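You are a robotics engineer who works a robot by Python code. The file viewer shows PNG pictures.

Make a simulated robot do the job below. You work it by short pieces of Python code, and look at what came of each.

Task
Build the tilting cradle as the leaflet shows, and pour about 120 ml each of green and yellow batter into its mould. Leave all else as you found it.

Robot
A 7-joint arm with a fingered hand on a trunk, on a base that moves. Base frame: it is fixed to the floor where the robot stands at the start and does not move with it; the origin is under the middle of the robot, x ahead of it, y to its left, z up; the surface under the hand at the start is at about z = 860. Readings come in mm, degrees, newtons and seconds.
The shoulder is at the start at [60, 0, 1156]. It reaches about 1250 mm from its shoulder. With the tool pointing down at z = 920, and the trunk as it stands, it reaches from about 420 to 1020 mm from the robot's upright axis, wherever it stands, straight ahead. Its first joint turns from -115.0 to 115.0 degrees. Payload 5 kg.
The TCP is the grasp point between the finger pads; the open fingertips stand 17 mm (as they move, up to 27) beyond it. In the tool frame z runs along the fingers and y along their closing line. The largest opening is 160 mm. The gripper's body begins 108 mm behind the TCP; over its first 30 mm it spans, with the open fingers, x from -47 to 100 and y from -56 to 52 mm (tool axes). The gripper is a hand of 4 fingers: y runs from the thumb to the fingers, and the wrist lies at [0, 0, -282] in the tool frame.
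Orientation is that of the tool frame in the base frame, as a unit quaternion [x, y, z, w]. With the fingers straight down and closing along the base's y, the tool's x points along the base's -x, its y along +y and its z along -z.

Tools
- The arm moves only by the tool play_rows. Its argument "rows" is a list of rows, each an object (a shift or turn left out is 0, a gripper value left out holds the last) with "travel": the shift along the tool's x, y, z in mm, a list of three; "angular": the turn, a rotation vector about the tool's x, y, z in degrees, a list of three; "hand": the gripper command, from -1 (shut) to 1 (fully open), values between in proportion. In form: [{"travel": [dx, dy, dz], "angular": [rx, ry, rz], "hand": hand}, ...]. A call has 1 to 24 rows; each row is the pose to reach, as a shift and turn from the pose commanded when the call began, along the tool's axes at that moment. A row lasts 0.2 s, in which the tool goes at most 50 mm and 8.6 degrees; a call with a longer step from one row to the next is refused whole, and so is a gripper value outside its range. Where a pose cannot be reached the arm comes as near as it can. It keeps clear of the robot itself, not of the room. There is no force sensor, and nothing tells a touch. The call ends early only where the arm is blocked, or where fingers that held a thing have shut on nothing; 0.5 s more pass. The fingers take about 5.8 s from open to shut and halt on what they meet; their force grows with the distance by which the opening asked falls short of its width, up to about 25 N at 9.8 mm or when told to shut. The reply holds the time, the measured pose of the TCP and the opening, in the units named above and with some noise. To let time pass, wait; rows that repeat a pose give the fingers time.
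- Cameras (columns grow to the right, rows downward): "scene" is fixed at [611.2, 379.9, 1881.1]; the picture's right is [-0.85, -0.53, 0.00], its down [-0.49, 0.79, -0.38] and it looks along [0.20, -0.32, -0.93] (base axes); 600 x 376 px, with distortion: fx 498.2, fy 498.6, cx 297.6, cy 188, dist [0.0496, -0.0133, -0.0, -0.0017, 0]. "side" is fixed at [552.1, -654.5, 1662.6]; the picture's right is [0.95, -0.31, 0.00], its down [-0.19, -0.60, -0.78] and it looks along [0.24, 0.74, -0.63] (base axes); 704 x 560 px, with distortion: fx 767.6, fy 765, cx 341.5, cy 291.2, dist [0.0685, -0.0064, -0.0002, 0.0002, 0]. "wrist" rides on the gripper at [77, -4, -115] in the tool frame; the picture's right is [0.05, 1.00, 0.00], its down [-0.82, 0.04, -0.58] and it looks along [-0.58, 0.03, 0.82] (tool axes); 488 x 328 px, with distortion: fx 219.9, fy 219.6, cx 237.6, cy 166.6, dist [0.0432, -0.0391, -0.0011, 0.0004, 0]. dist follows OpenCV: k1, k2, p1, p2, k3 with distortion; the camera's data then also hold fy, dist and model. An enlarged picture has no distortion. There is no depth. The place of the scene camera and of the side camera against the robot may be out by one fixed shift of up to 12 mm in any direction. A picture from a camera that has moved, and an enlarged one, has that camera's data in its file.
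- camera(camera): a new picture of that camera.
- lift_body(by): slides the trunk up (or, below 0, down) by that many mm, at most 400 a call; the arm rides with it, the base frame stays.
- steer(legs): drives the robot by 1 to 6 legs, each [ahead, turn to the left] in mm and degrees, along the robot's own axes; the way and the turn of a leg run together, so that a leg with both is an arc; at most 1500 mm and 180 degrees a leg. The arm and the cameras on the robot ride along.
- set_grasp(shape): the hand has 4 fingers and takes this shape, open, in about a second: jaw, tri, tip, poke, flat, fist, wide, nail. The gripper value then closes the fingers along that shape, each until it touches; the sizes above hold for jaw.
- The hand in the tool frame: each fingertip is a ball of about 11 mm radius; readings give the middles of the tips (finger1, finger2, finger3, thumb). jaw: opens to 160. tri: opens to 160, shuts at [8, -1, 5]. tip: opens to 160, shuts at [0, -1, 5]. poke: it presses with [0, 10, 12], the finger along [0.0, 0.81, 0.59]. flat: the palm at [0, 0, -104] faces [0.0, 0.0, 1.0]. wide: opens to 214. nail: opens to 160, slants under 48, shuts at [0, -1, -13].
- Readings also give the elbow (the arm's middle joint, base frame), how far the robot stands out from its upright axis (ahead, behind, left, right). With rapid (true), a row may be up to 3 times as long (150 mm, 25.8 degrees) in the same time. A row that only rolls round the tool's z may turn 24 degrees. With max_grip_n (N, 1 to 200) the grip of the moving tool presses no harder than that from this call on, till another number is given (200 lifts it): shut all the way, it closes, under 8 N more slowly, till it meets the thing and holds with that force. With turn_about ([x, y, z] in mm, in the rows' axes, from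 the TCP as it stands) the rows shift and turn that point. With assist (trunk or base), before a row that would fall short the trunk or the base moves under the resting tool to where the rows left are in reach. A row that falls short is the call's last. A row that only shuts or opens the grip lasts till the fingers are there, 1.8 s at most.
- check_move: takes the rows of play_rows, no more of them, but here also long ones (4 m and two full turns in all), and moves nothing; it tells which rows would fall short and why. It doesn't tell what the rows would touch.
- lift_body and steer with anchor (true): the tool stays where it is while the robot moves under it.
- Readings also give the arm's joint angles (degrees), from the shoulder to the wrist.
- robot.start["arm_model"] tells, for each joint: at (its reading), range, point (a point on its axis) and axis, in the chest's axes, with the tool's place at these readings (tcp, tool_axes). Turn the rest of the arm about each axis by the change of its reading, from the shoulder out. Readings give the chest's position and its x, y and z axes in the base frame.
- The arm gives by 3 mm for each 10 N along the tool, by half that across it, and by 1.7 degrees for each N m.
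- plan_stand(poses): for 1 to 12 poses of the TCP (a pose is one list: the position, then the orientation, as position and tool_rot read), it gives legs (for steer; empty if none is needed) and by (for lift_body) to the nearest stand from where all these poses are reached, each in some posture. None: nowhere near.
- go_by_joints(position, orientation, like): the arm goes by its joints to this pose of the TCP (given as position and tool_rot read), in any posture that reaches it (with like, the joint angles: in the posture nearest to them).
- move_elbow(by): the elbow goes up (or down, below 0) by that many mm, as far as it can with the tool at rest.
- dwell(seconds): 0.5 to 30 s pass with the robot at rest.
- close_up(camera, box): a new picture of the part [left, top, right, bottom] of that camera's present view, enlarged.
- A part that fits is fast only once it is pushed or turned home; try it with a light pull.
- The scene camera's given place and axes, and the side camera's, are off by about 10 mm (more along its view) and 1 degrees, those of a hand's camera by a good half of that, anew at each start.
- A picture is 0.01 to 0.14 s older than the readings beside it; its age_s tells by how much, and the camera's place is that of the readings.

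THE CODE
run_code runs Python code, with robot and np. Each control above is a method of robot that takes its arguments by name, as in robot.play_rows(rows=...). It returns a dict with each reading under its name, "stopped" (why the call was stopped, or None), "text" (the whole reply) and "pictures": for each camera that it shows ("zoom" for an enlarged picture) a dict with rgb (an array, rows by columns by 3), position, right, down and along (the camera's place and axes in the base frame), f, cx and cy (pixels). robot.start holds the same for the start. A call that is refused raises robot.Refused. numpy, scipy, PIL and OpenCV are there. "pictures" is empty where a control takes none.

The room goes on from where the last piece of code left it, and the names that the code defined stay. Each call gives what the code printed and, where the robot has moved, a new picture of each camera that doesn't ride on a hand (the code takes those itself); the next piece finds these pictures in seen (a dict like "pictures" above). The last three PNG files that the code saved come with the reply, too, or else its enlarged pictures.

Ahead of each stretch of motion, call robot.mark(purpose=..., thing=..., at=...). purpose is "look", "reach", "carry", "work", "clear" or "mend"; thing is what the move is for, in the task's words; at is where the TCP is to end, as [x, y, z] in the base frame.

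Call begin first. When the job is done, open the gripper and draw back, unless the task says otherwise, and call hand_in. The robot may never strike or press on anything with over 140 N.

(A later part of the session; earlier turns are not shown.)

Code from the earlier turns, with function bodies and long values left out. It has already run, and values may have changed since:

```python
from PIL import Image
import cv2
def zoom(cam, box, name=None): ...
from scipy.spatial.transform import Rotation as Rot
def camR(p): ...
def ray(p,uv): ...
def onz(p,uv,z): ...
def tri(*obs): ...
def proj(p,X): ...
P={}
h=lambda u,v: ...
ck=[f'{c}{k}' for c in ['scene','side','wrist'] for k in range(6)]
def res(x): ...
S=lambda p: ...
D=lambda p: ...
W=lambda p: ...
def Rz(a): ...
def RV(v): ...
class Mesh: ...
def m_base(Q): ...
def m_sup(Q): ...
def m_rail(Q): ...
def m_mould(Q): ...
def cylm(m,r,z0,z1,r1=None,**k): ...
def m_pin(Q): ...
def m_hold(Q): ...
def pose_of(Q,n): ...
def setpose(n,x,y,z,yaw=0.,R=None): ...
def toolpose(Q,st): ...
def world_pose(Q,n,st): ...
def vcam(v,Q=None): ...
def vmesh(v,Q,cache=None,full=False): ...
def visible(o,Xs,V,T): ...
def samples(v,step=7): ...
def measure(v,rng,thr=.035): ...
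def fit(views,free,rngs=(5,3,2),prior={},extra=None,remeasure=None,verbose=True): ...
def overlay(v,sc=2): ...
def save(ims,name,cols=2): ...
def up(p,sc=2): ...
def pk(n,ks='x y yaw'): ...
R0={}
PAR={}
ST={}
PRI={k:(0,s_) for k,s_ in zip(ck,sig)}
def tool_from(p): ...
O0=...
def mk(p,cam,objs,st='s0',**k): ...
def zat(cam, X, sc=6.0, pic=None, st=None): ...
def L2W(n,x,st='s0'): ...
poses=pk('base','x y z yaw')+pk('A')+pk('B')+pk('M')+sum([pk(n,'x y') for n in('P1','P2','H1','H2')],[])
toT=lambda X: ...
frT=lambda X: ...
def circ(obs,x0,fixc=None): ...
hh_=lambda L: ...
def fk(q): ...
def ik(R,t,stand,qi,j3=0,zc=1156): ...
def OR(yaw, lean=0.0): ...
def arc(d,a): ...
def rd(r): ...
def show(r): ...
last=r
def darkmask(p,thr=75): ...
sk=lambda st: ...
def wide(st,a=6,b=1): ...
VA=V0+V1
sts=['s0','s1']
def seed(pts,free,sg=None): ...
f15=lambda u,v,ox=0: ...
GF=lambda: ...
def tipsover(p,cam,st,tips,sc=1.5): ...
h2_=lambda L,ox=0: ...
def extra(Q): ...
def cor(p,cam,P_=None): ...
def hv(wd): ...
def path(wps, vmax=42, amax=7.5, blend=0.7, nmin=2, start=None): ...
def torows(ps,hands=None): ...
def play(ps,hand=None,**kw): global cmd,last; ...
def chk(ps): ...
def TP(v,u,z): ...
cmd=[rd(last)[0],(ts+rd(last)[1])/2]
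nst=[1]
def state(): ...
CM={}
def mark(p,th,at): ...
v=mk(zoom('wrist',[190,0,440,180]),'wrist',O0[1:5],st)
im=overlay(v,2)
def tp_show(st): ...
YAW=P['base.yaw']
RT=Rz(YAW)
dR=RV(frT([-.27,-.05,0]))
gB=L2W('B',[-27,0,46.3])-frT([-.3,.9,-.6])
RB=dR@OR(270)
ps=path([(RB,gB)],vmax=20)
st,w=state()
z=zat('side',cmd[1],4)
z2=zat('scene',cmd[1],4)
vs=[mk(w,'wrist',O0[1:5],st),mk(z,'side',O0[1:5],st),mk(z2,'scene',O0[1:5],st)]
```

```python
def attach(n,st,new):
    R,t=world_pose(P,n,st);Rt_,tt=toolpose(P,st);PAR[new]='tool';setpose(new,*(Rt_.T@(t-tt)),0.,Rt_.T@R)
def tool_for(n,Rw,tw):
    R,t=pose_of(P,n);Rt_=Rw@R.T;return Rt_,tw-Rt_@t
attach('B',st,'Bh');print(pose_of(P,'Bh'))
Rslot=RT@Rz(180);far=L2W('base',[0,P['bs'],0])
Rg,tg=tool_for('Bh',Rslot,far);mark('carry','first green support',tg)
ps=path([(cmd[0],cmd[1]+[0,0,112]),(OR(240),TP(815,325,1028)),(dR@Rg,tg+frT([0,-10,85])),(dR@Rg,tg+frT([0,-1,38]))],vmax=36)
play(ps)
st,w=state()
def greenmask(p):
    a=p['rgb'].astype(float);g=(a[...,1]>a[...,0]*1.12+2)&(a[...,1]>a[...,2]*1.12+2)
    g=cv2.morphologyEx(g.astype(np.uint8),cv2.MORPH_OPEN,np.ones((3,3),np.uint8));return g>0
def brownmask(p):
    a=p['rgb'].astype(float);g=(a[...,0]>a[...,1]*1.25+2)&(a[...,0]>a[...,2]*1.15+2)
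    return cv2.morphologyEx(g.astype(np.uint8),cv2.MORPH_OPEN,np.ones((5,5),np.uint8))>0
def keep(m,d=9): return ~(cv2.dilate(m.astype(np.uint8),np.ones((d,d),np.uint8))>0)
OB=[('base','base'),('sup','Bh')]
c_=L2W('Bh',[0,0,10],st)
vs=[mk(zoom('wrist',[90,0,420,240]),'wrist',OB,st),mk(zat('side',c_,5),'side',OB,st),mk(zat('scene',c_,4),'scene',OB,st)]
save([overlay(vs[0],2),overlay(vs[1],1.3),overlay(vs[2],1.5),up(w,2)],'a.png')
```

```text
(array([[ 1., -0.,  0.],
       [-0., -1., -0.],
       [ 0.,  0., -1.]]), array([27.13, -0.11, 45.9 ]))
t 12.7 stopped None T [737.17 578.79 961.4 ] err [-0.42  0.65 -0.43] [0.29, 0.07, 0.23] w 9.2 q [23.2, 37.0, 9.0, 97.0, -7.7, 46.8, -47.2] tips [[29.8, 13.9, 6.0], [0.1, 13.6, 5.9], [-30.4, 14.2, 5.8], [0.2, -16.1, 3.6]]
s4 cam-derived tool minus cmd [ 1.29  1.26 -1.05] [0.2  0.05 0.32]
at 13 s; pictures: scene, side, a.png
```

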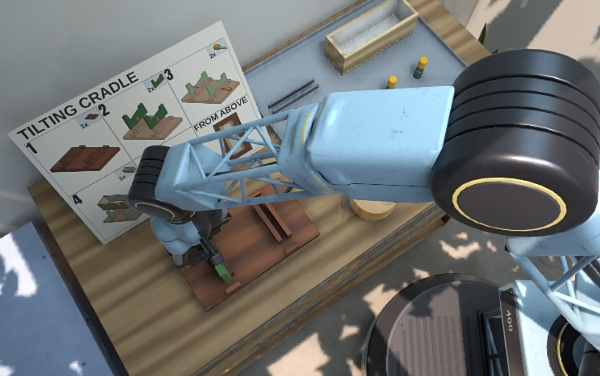

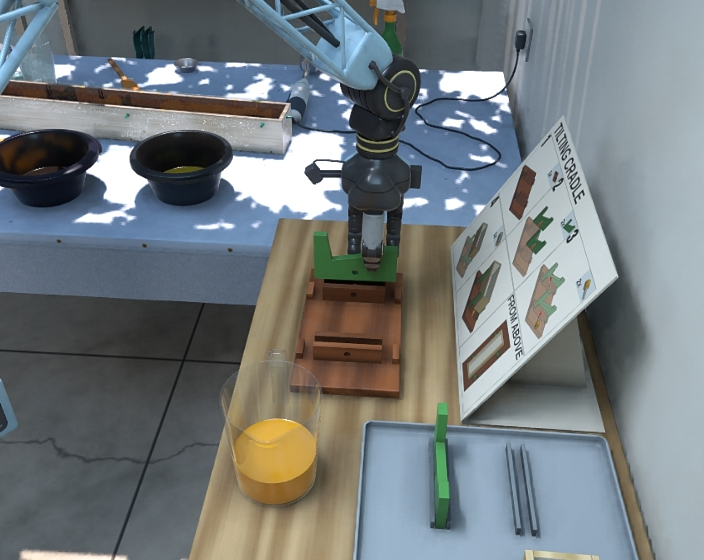

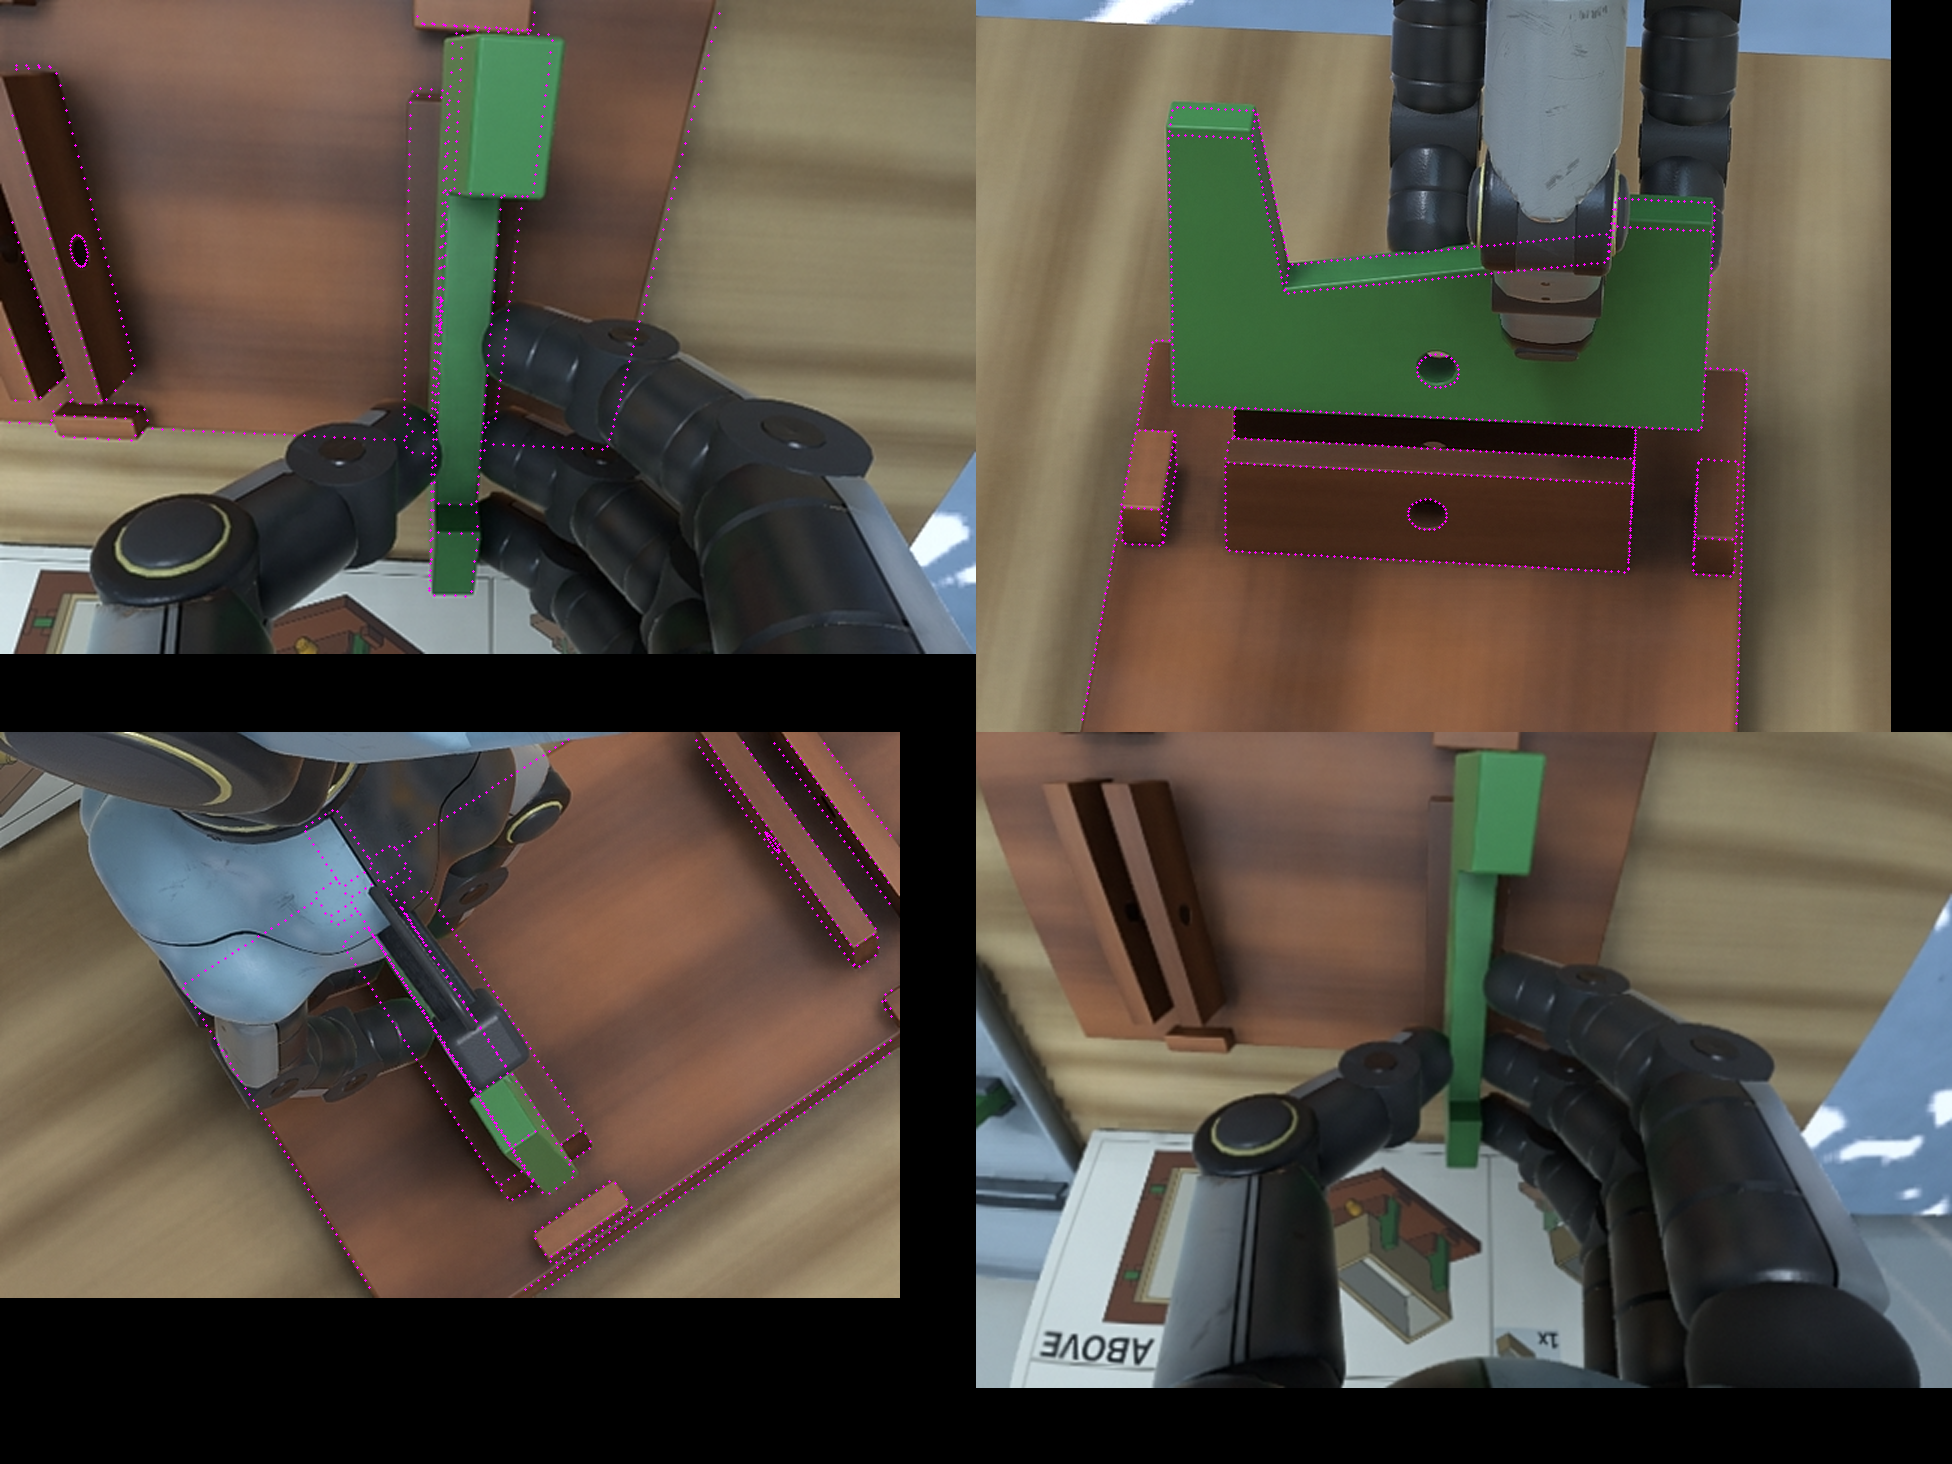

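```python
def handmask(p,d=7):
    a=cv2.GaussianBlur(p['rgb'],(0,0),1.2).astype(float)
    m=((a[...,2]>a[...,0]*.86)&(a[...,1]<np.maximum(a[...,0],a[...,2])*1.12+2)&(a.max(2)>22))
    m=cv2.morphologyEx(m.astype(np.uint8),cv2.MORPH_OPEN,np.ones((5,5),np.uint8));m=cv2.morphologyEx(m,cv2.MORPH_CLOSE,np.ones((9,9),np.uint8))
    return cv2.dilate(m,np.ones((d,d),np.uint8))>0
for v in vs: v['mask']=handmask(v['p'])
six=lambda n:pk(n,'x y z rx ry rz')
P['Bh.rx']=1.9;P['Bh.y']-=1.4
fit(vs,six('Bh')+sk(st),rngs=(4,3,2,2),prior=wide(st,2,.4));tp_show(st)
def rel(n,st,Rw,tw):
    R,t=world_pose(P,n,st);print(n,'offset from goal (v,u,z)',toT(t-tw),'rot',toT(np.degrees(Rot.from_matrix(R@Rw.T).as_rotvec())))
rel('Bh',st,Rslot,far)
save([overlay(vs[0],2),overlay(vs[1],1.3),overlay(vs[2],1.5)],'a.png')
```

```text
views [(325, 0.27), (598, 0.36), (339, 0.21)]
Bh.x=26.24(0.22); Bh.y=-2.35(0.16); Bh.z=47.39(0.36); Bh.rx=3.04(0.16); Bh.ry=0.39(0.17); Bh.rz=-0.23(0.18); s4:0=-0.68(0.16); s4:1=1.14(0.21); s4:2=1.85(0.34); s4:3=-0.05(0.12); s4:4=0.03(0.15); s4:5=-0.07(0.12)
tool by vision [737.81 580.18 962.63] minus cmd [0.22 2.05 0.8 ] [0.14 0.06 0.25]
Bh offset from goal (v,u,z) [ 1.11 -1.41 37.32] rot [-3.16 -0.39  0.02]
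at 13 s; pictures: a.png
```

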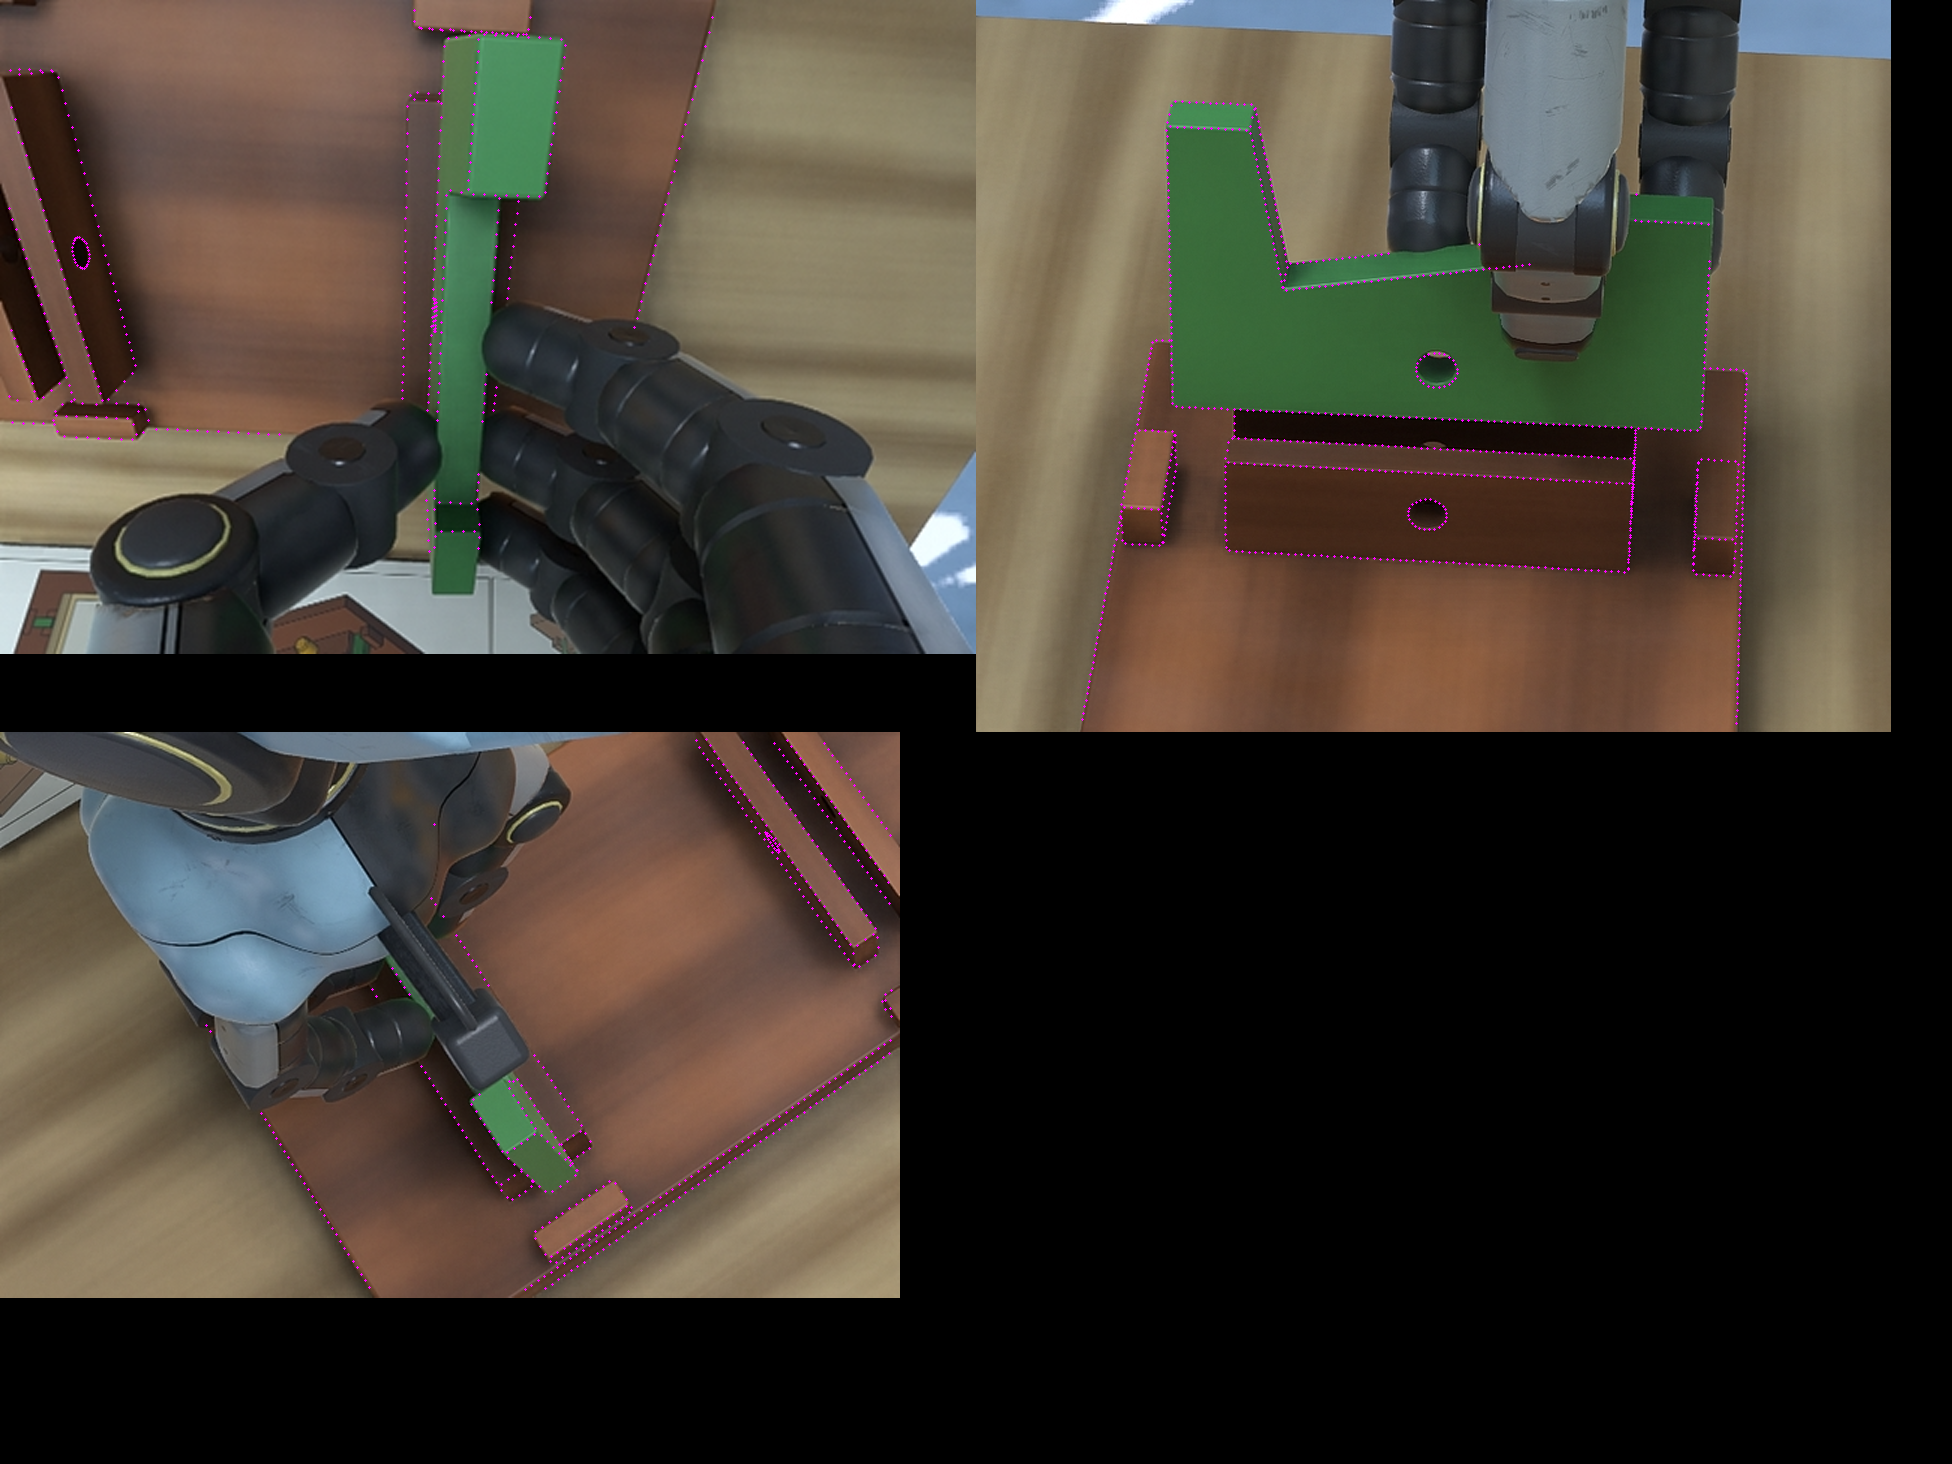

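```python
def cmd_for(n,st,Rw,tw):
    # command that brings held thing n (as measured in state st) to the world pose Rw,tw
    R,t=world_pose(P,n,st);d=Rw@R.T;Rc,tc=CM[st];return d@Rc,tw+d@(tc-t)
Z=np.array([0,0,1.])
VA+=vs;sts.append(st);poses+=six('Bh')
ps=[cmd_for('Bh',st,Rslot,far+Z*z_) for z_ in(34,31,28.5,25.5,23)]
play(ps)
def clone(n,new):
    PAR[new]=PAR.get(n);R0[new]=R0.get(n,np.eye(3))
    for k in 'x y z yaw rx ry rz'.split(): P[f'{new}.{k}']=P[f'{n}.{k}']
def look_sup(n,others,Rw,tw,rngs=(5,3,2,2),freeb=False):
    global st,w,vs
    st,w=state();ob=others+[('sup',n)];c_=L2W(n,[0,0,20],st)
    vs=[mk(zoom('wrist',[90,0,420,240]),'wrist',ob,st),mk(zat('side',c_,5),'side',ob,st),mk(zat('scene',c_,4),'scene',ob,st)]
    for v in vs: v['mask']=handmask(v['p'])
    fit(vs,six(n)+sk(st),rngs=rngs,prior=wide(st,2,.4));tp_show(st);rel(n,st,Rw,tw)
    save([overlay(vs[0],1.5),overlay(vs[1],1),overlay(vs[2],1.2)],'a.png',3)
clone('Bh','Bh2');look_sup('Bh2',[('base','base')],Rslot,far)
```

```text
t 13.9 stopped None T [735.17 577.63 947.1 ] err [-1.64  0.65 -0.2 ] [-0.16, 0.1, 0.26] w 9.2 q [25.4, 37.4, 10.5, 98.8, -5.8, 43.2, -49.5] tips [[29.8, 13.9, 6.0], [0.1, 13.6, 5.9], [-30.4, 14.2, 5.8], [0.2, -16.1, 3.6]]
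s5 cam-derived tool minus cmd [ 0.38  0.77 -0.3 ] [-0.17  0.11  0.33]
views [(291, 0.25), (547, 0.36), (402, 0.24)]
Bh2.x=26.30(0.24); Bh2.y=-1.89(0.17); Bh2.z=47.38(0.34); Bh2.rx=2.61(0.17); Bh2.ry=0.40(0.19); Bh2.rz=-0.35(0.17); s5:0=0.01(0.15); s5:1=0.49(0.19); s5:2=1.60(0.33); s5:3=0.04(0.13); s5:4=-0.12(0.16); s5:5=-0.03(0.12)
tool by vision [737.  578.2 948.6] minus cmd [0.2  1.22 1.3 ] [-0.09  0.02  0.31]
Bh2 offset from goal (v,u,z) [-0.07 -0.54 23.41] rot [ 0.19 -0.04 -0.07]
at 14 s; pictures: scene, side
```

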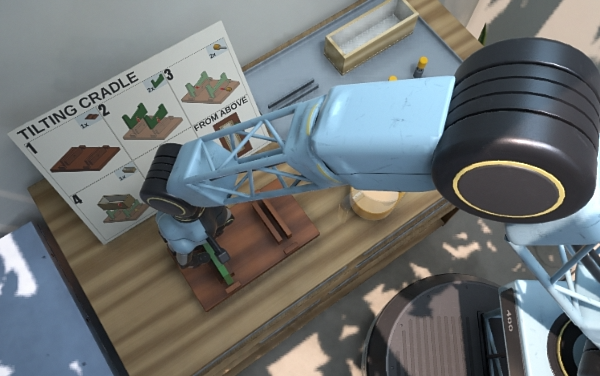

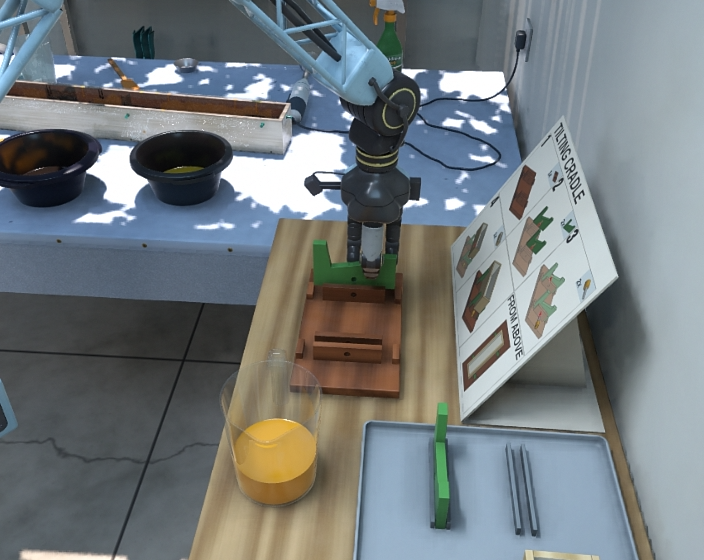

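```python
g=cmd_for('Bh2',st,Rslot,far-Z*2.5);mark('work','first green support',g[1])
play([cmd_for('Bh2',st,Rslot,far+Z*z_) for z_ in(20,14,8,3,-.5,-2.5)])
clone('Bh2','Bh3');P['s6:2']=1.5;look_sup('Bh3',[('base','base')],Rslot,far)
im=Image.open('a.png');im.resize((1600,int(im.height*1600/im.width))).save('b.png')
```

```text
t 15.3 stopped None T [737.9  577.57 922.9 ] err [ 0.99 -0.13  1.53] [0.05, -0.05, 0.18] w 8.7 q [25.1, 39.3, 10.2, 98.9, -6.2, 41.2, -49.2] tips [[30.1, 13.7, 5.9], [0.1, 13.6, 5.9], [-30.4, 14.2, 5.8], [0.2, -16.1, 3.6]]
s6 cam-derived tool minus cmd [1.69 0.44 3.01] [ 0.03 -0.07  0.2 ]
views [(233, 0.3), (621, 0.34), (412, 0.3)]
Bh3.x=26.16(0.24); Bh3.y=-2.50(0.18); Bh3.z=47.35(0.33); Bh3.rx=2.62(0.18); Bh3.ry=0.44(0.21); Bh3.rz=0.13(0.16); s6:0=-0.60(0.15); s6:1=1.63(0.18); s6:2=0.92(0.31); s6:3=0.06(0.14); s6:4=0.01(0.19); s6:5=0.01(0.12)
tool by vision [737.41 579.42 925.31] minus cmd [0.5  1.71 3.94] [ 0.07 -0.04  0.21]
Bh3 offset from goal (v,u,z) [0.51 0.06 0.11] rot [ 0.16 -0.11  0.38]
at 15 s; pictures: scene, side, b.png
```

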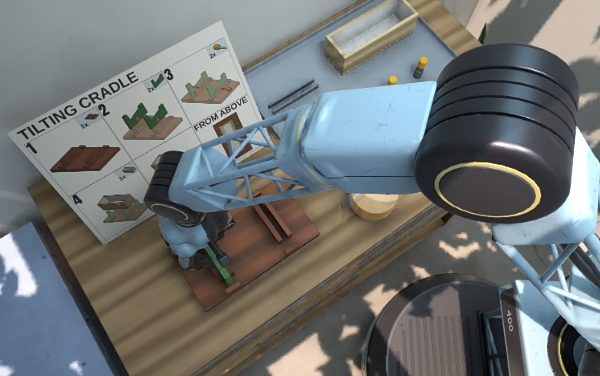

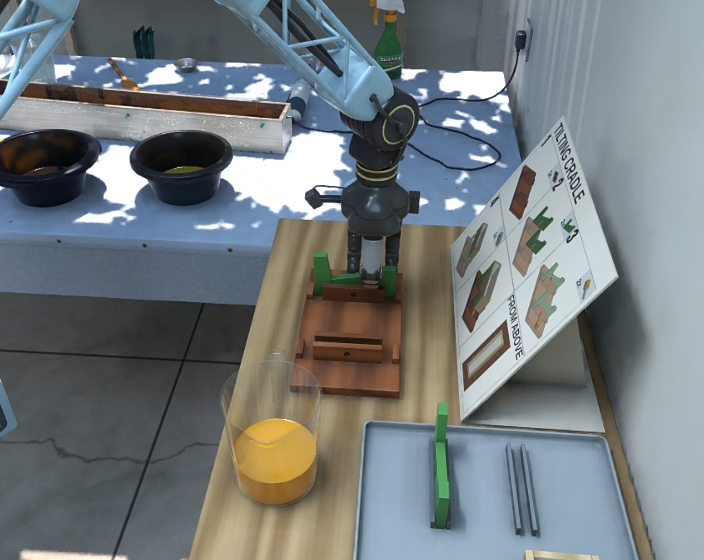

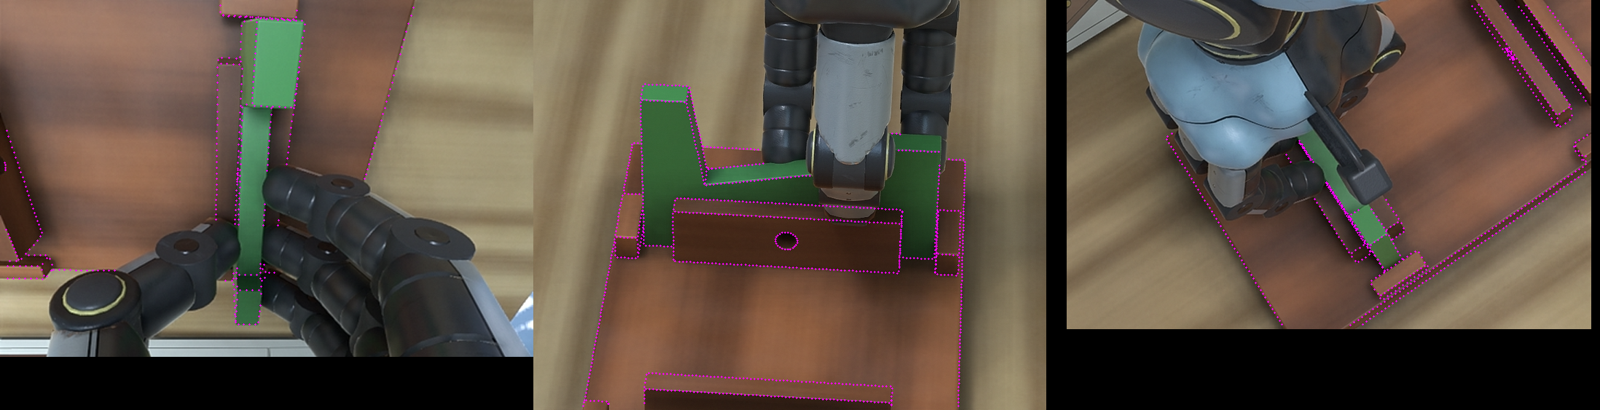

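```python
R_,t_=world_pose(P,'Bh3',st);Rb,tb=pose_of(P,'base');PAR['Bf']='base';setpose('Bf',*(Rb.T@(t_-tb)),0.,Rz(180))
c0=tuple(cmd);mark('clear','first green support',c0[1]+Z*3)
play([(c0[0],c0[1]+frT([-.4,0,2.2])),(c0[0],c0[1]+frT([-.4,0,2.2]))],hand=[None,24])
gA=L2W('A',[-27,0,46.3])-frT([.2,1.,.2]);RA=dR@OR(90);mark('reach','second green support',gA)
ps=path([(c0[0],c0[1]+Z*95),(RA,gA+frT([-8,25,115])),(RA,gA+Z*40)],vmax=38)
play(ps,hand=40)
st,w=state();v=mk(zoom('wrist',[110,0,390,210]),'wrist',[O0[1],O0[3]],st);v['mask']=darkmask(v['p'],95)
fit([v],sk(st),rngs=(5,3,2),prior=wide(st,1.,.2));tp_show(st)
OB=[('base','base'),('sup','Bf')]
v2=[mk(zat('side',L2W('base',[0,0,20]),4),'side',OB,st),mk(zat('scene',L2W('base',[0,40,20]),3.5),'scene',OB,st)]
Pb=dict(P);fit(v2,pk('base')+six('Bf'),rngs=(3,2,2));print([round(P[k]-Pb[k],2) for k in pk('base')])
save([overlay(v,1.5),overlay(v2[0],1),overlay(v2[1],1.2)],'a.png')
```

```text
t 17.0 stopped None T [735.44 579.04 922.8 ] err [-1.06  1.34 -0.77] [-0.08, 0.04, 0.18] w 26.5 q [25.1, 39.3, 10.2, 99.0, -6.2, 41.2, -49.2] tips [[31.1, 24.0, 5.7], [0.7, 23.8, 6.2], [-29.8, 22.1, 6.3], [0.0, -25.1, 4.3]]
t 21.2 stopped None T [839.87 193.96 949.6 ] err [-0.66 -0.4  -1.52] [0.08, 0.18, 0.22] w 40.1 q [40.7, 35.0, -13.1, 103.3, 10.8, 42.9, -6.1] tips [[29.9, 29.9, 6.1], [-0.9, 29.9, 6.4], [-29.9, 30.8, 6.9], [0.4, -32.5, 4.5]]
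s7 cam-derived tool minus cmd [ 0.64 -0.68 -0.61] [0.11 0.1  0.2 ]
views [(185, 0.33)]
s7:0=0.09(0.23); s7:1=0.27(0.31); s7:2=-0.67(0.77); s7:3=0.06(0.19); s7:4=0.11(0.17); s7:5=-0.03(0.13)
tool by vision [841.14 193.97 949.84] minus cmd [ 0.61 -0.4  -1.28] [0.13 0.22 0.17]
views [(871, 0.26), (694, 0.24)]
base.x=851.50(0.05); base.y=196.00(0.05); base.yaw=-22.62(0.03); Bf.x=0.57(0.20); Bf.y=70.12(0.17); Bf.z=0.24(0.14); Bf.rx=-0.10(0.21); Bf.ry=0.10(0.17); Bf.rz=0.28(0.16)
[-0.02, 0.04, 0.03]
at 21 s; pictures: scene, side, a.png
```

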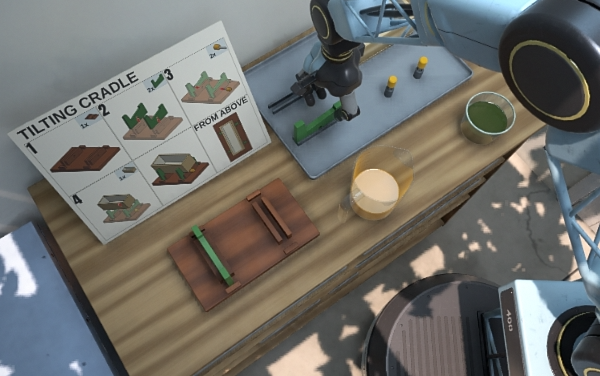

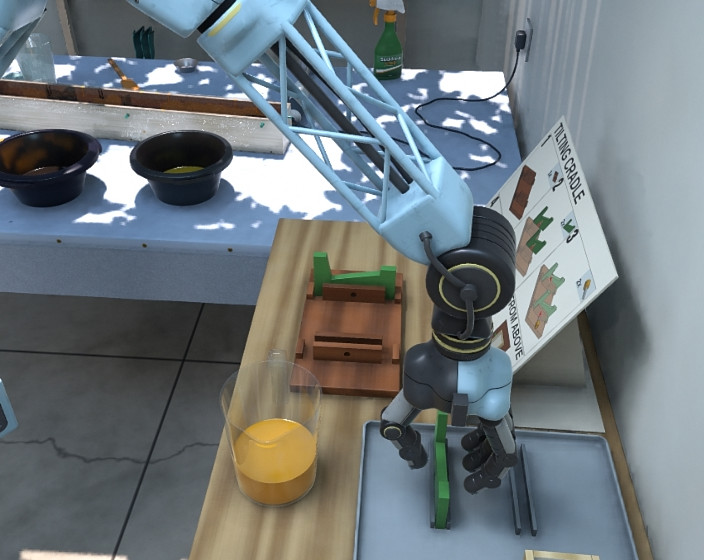

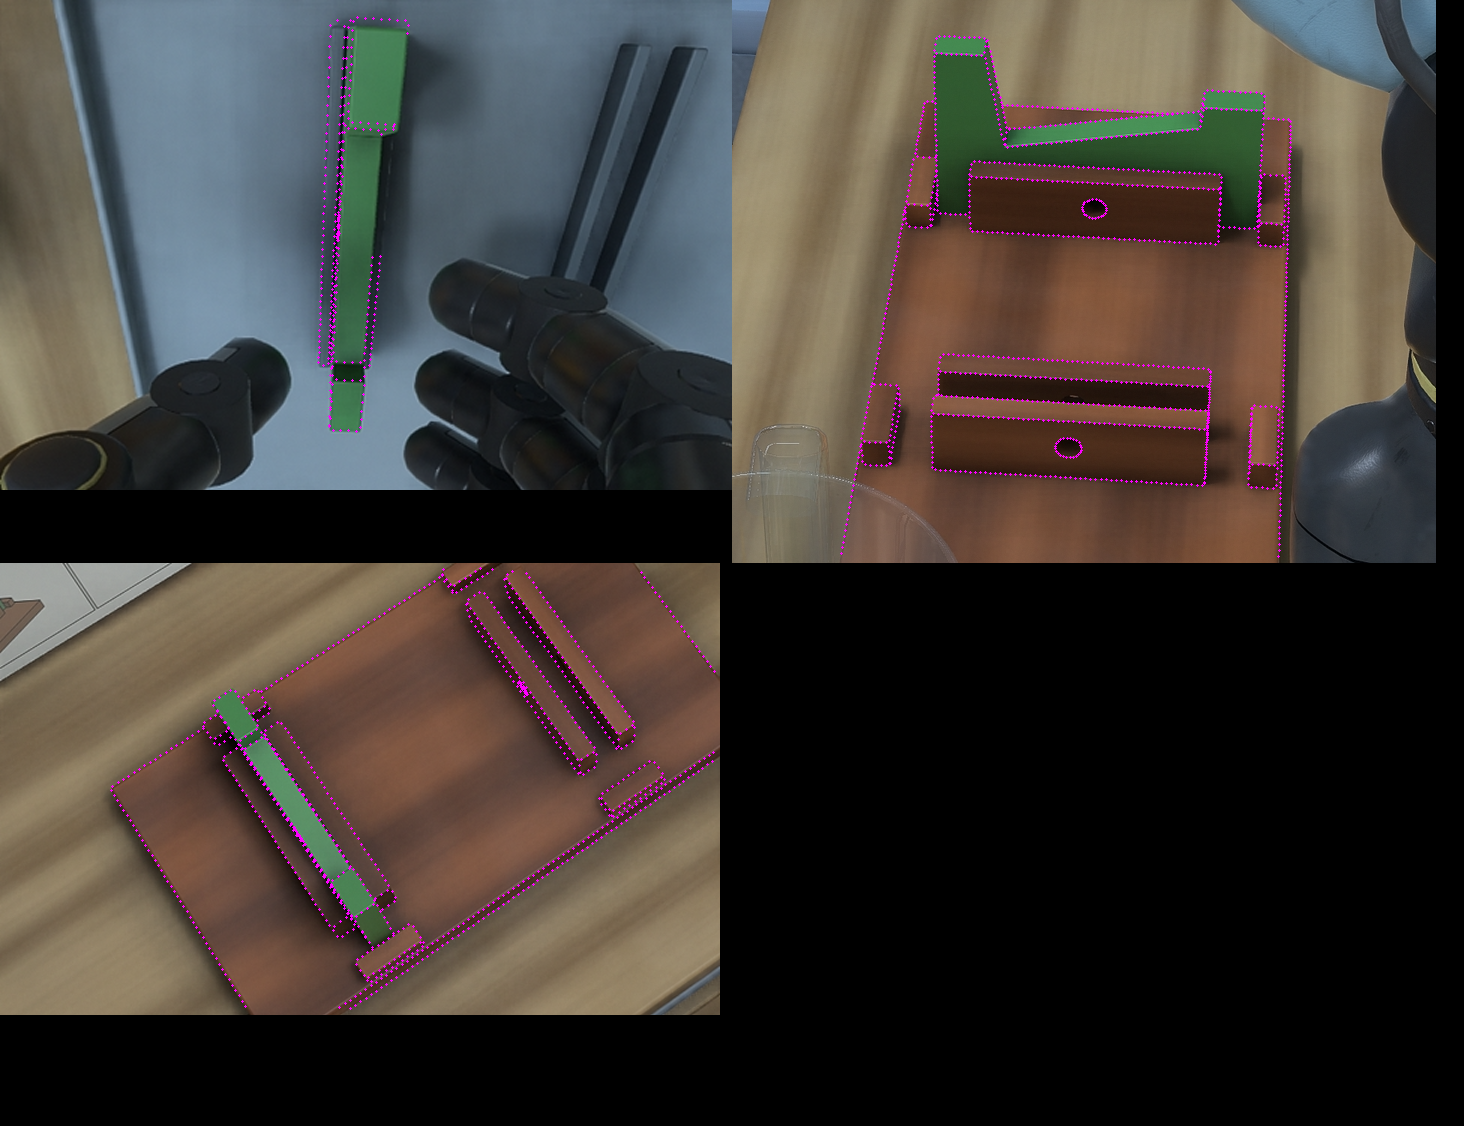

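```python
seed([(v,'A',[65,-6,80],f15(408,29)),(v,'A',[65,6,80],f15(354,28)),(v,'A',[45,6,80],f15(351,131)),(v,'A',[-65,6,60],f15(331,431)),(v,'A',[-65,-6,60],f15(361,431))],sk(st),[2,2,2,.2,.2,.2])
fit([v],sk(st),rngs=(3,2),prior=wide(st,3.,.3));tp_show(st)
VA.append(v);sts.append(st)
fit(VA,GF(),rngs=(2,),extra=extra,remeasure=[],verbose=False,prior=wide(st,1.2,.2))
fit(VA,GF(),rngs=(2,),extra=extra,remeasure=[],verbose=False)
def calib_show():
    global YAW,RT
    print('; '.join(f'{k}={P[k]:.2f}' for k in ck))
    for s_ in sts: print(s_,np.array([P[k] for k in sk(s_)]))
    YAW=P['base.yaw'];RT=Rz(YAW)
    for n in ['base','A','M','P1','P2']: print(n,toT(L2W(n,[0,0,0])))
    for s_ in sts:
        if s_ in CM: tp_show(s_)
calib_show();save(overlay(v,2),'a.png')
```

```text
seed [ 0.18  2.37  1.85  0.03  0.11 -0.14] 1.4900148134335325
views [(201, 0.32)]
s7:0=0.62(0.23); s7:1=2.05(0.26); s7:2=1.06(0.81); s7:3=0.03(0.26); s7:4=0.03(0.20); s7:5=0.03(0.14)
tool by vision [840.96 195.82 951.57] minus cmd [0.42 1.45 0.45] [0.12 0.13 0.23]
scene0=-1.70; scene1=-11.53; scene2=-3.11; scene3=-0.94; scene4=0.30; scene5=-0.63; side0=0.92; side1=9.60; side2=-1.23; side3=0.92; side4=0.34; side5=-0.09; wrist0=-4.41; wrist1=-3.29; wrist2=-20.34; wrist3=0.37; wrist4=-0.23; wrist5=0.17; scenef=-0.14; sidef=-0.01; wristf=-0.26
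s0 [-0.49  0.55 -0.26  0.06  0.07  0.02]
s1 [-0.38 -0.25 -0.59  0.03 -0.07 -0.09]
s2 [ 0.72 -0.96 -0.08 -0.03 -0.01  0.08]
s4 [-0.02  0.26  0.94 -0.03  0.01 -0.02]
s7 [0.17 0.49 0.   0.01 0.   0.01]
base [710.24 508.97 877.63]
A [840.58 222.58 864.81]
M [960.45 -17.59 864.81]
P1 [820.37  32.37 904.56]
P2 [820.29 -57.72 904.56]
tool by vision [941.49 251.   966.31] minus cmd [ 0.21  0.62 -0.86] [0.26 0.04 0.04]
tool by vision [738.07 580.5  961.73] minus cmd [ 1.16  1.5  -0.11] [0.17 0.05 0.3 ]
tool by vision [840.91 195.2  950.52] minus cmd [ 0.61 -0.16 -0.61] [0.12 0.1  0.21]
at 21 s; pictures: a.png
```

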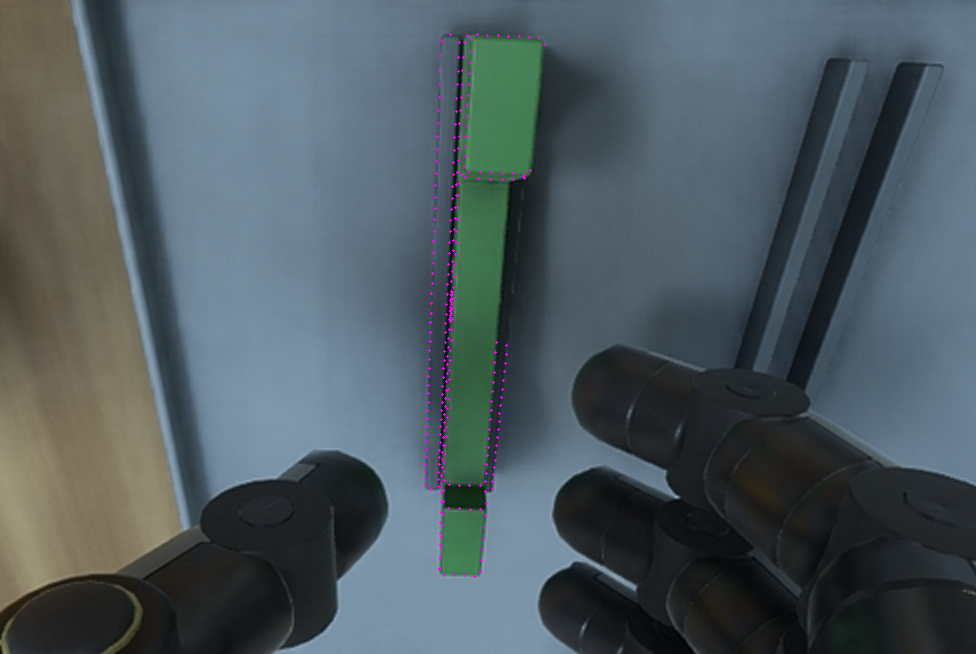

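```python
gA=L2W('A',[-27,0,46.6])-frT([.5,0,-.5])
ps=path([(RA,gA)],vmax=20)
r=play(ps+[ps[-1]],hand=[26]*len(ps)+[0],max_grip_n=20)
assert 7<r['gripper_width']<13
clone('Bh','Ah');Rslot=RT@Rz(180);near=L2W('base',[0,-P['bs'],0])
Rg,tg=tool_for('Ah',Rslot,near);tg=tg-frT([.8,1.2,.3]);dR=RV(frT([-.1,-.05,-.25]));mark('carry','second green support',tg)
play(path([(cmd[0],cmd[1]+Z*70),(OR(135),TP(812,345,1000)),(dR@Rg,tg+frT([0,-5,75])),(dR@Rg,tg+Z*37)],vmax=36))
look_sup('Ah',OB,Rslot,near,rngs=(7,5,3,2,2))
```

```text
t 24.2 stopped None T [838.75 195.01 909.2 ] err [-1.32 -0.57 -2.71] [0.02, 0.08, 0.22] w 7.8 q [42.0, 37.9, -11.4, 104.1, 10.9, 39.0, -6.1] tips [[30.5, 14.1, 5.8], [0.1, 14.3, 6.4], [-29.7, 14.1, 5.8], [0.4, -16.1, 3.9]]
t 28.2 stopped None T [735.71 438.83 959.7 ] err [-0.77  1.09 -1.35] [0.09, 0.11, -0.12] w 7.7 q [37.6, 30.4, 11.5, 110.1, -4.6, 39.2, -60.4] tips [[30.4, 14.1, 6.7], [0.1, 14.3, 6.4], [-29.7, 14.1, 5.8], [0.4, -16.1, 3.9]]
s8 cam-derived tool minus cmd [-0.53  1.55 -1.51] [ 0.15  0.17 -0.  ]
views [(400, 0.25), (801, 0.29), (446, 0.38)]
Ah.x=27.19(0.22); Ah.y=-1.82(0.14); Ah.z=46.18(0.32); Ah.rx=1.96(0.13); Ah.ry=0.12(0.17); Ah.rz=-0.24(0.14); s8:0=0.79(0.16); s8:1=-0.88(0.15); s8:2=0.72(0.30); s8:3=0.00(0.10); s8:4=-0.15(0.11); s8:5=-0.05(0.09)
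tool by vision [737.01 438.78 960.27] minus cmd [ 0.53  1.04 -0.78] [ 0.21  0.03 -0.05]
Ah offset from goal (v,u,z) [-0.75  0.66 36.62] rot [ 1.25  0.21 -0.23]
at 28 s; pictures: scene, side
```

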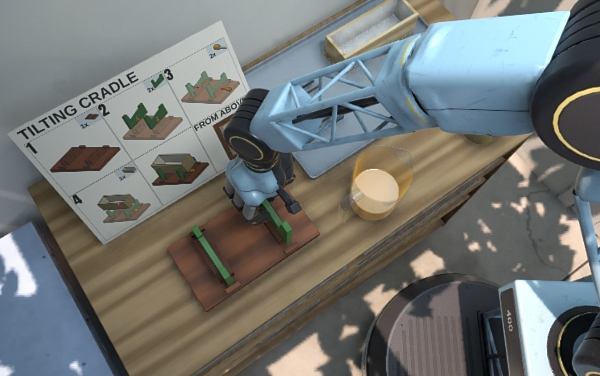

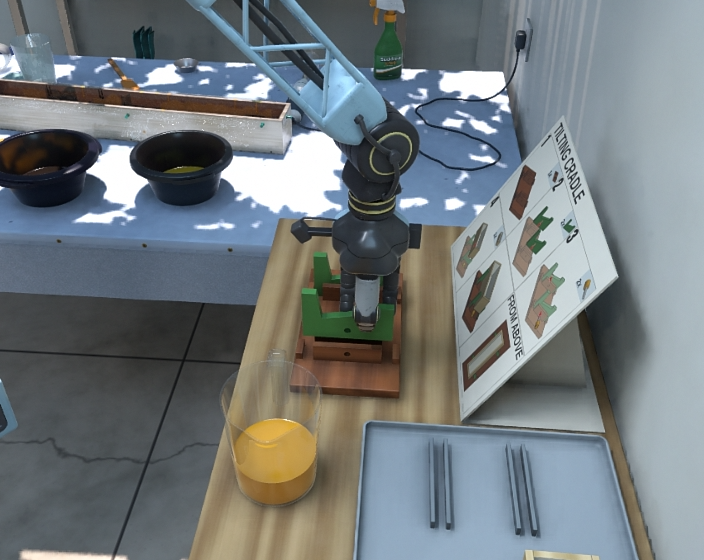

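View /workdir/runs/start0/a.png

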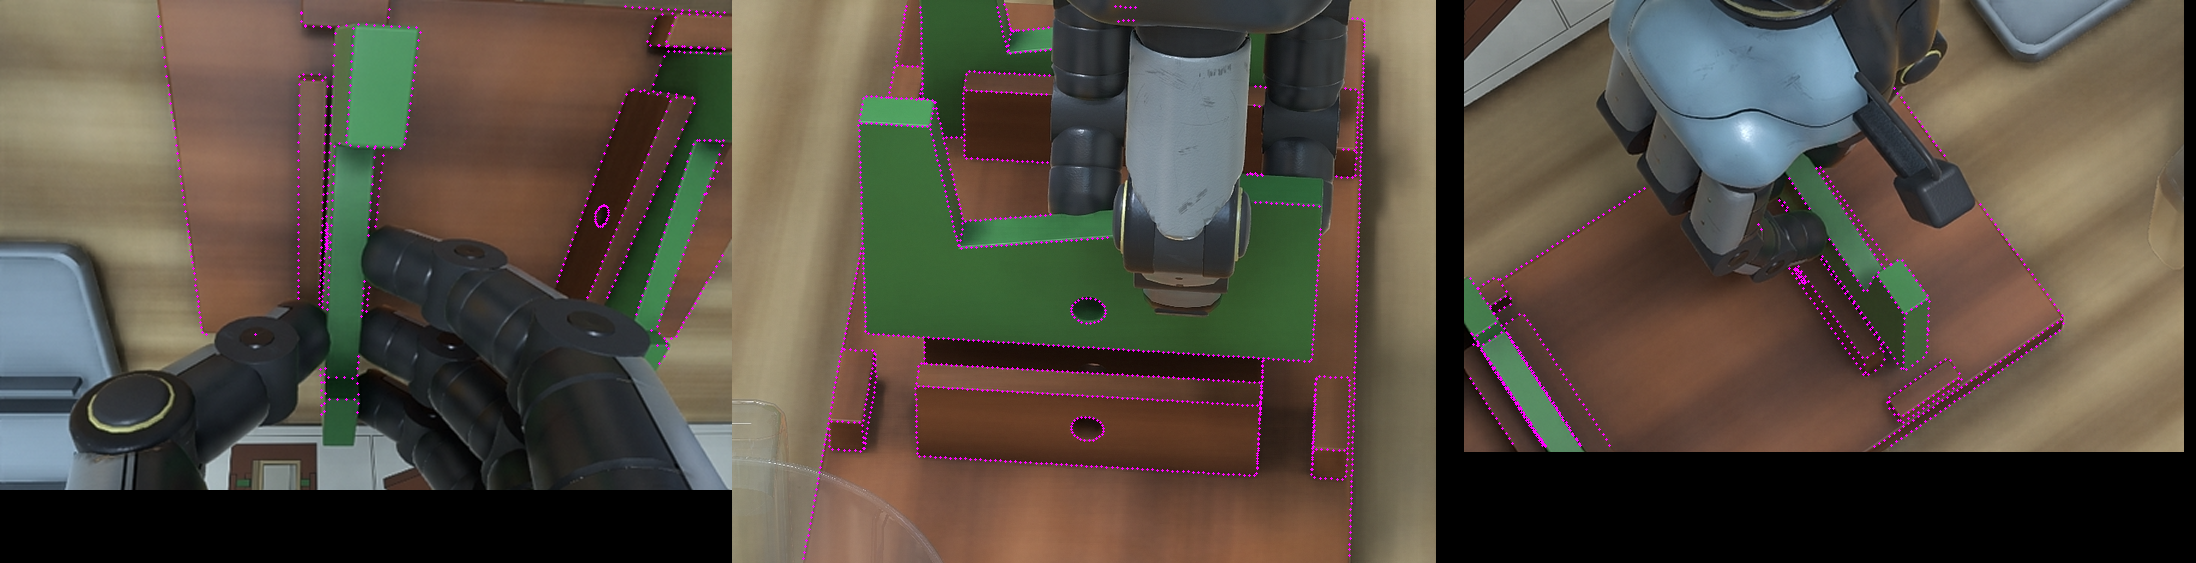

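```python
npic=[0]
_save=save
def save(ims,name=None,cols=2):
    npic[0]+=1;_save(ims,f'p{npic[0]}.png',cols);im=Image.open(f'p{npic[0]}.png')
    k=1900/max(im.size)
    if k<1: im.resize((int(im.width*k),int(im.height*k)),Image.LANCZOS).save(f'p{npic[0]}.png')
VA+=vs;sts.append(st);poses+=six('Ah')+six('Bf');VA+=v2
play([cmd_for('Ah',st,Rslot,near+Z*z_) for z_ in(34,31,28,24,20,17)])
clone('Ah','Ah2');look_sup('Ah2',OB,Rslot,near)
```

```text
t 29.9 stopped None T [737.64 438.88 941.8 ] err [0.59 0.67 0.24] [-0.18, -0.23, -0.35] w 7.7 q [35.7, 31.9, 10.0, 110.3, -6.5, 37.5, -58.5] tips [[30.4, 14.1, 6.7], [0.1, 14.3, 6.4], [-29.7, 14.1, 5.8], [0.4, -16.1, 3.9]]
s9 cam-derived tool minus cmd [ 0.9   0.17 -0.57] [-0.13 -0.27 -0.27]
views [(352, 0.27), (791, 0.33), (446, 0.34)]
Ah2.x=27.01(0.23); Ah2.y=-1.63(0.18); Ah2.z=46.33(0.31); Ah2.rx=1.83(0.18); Ah2.ry=0.25(0.18); Ah2.rz=-0.18(0.15); s9:0=0.21(0.16); s9:1=0.38(0.15); s9:2=0.53(0.28); s9:3=0.16(0.11); s9:4=-0.01(0.13); s9:5=0.02(0.09)
tool by vision [738.   438.81 941.52] minus cmd [ 0.95  0.6  -0.03] [ 0.02 -0.22 -0.26]
Ah2 offset from goal (v,u,z) [ 0.8  -0.29 17.51] rot [-0.07 -0.38 -0.15]
at 30 s; pictures: scene, side, p1.png
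```

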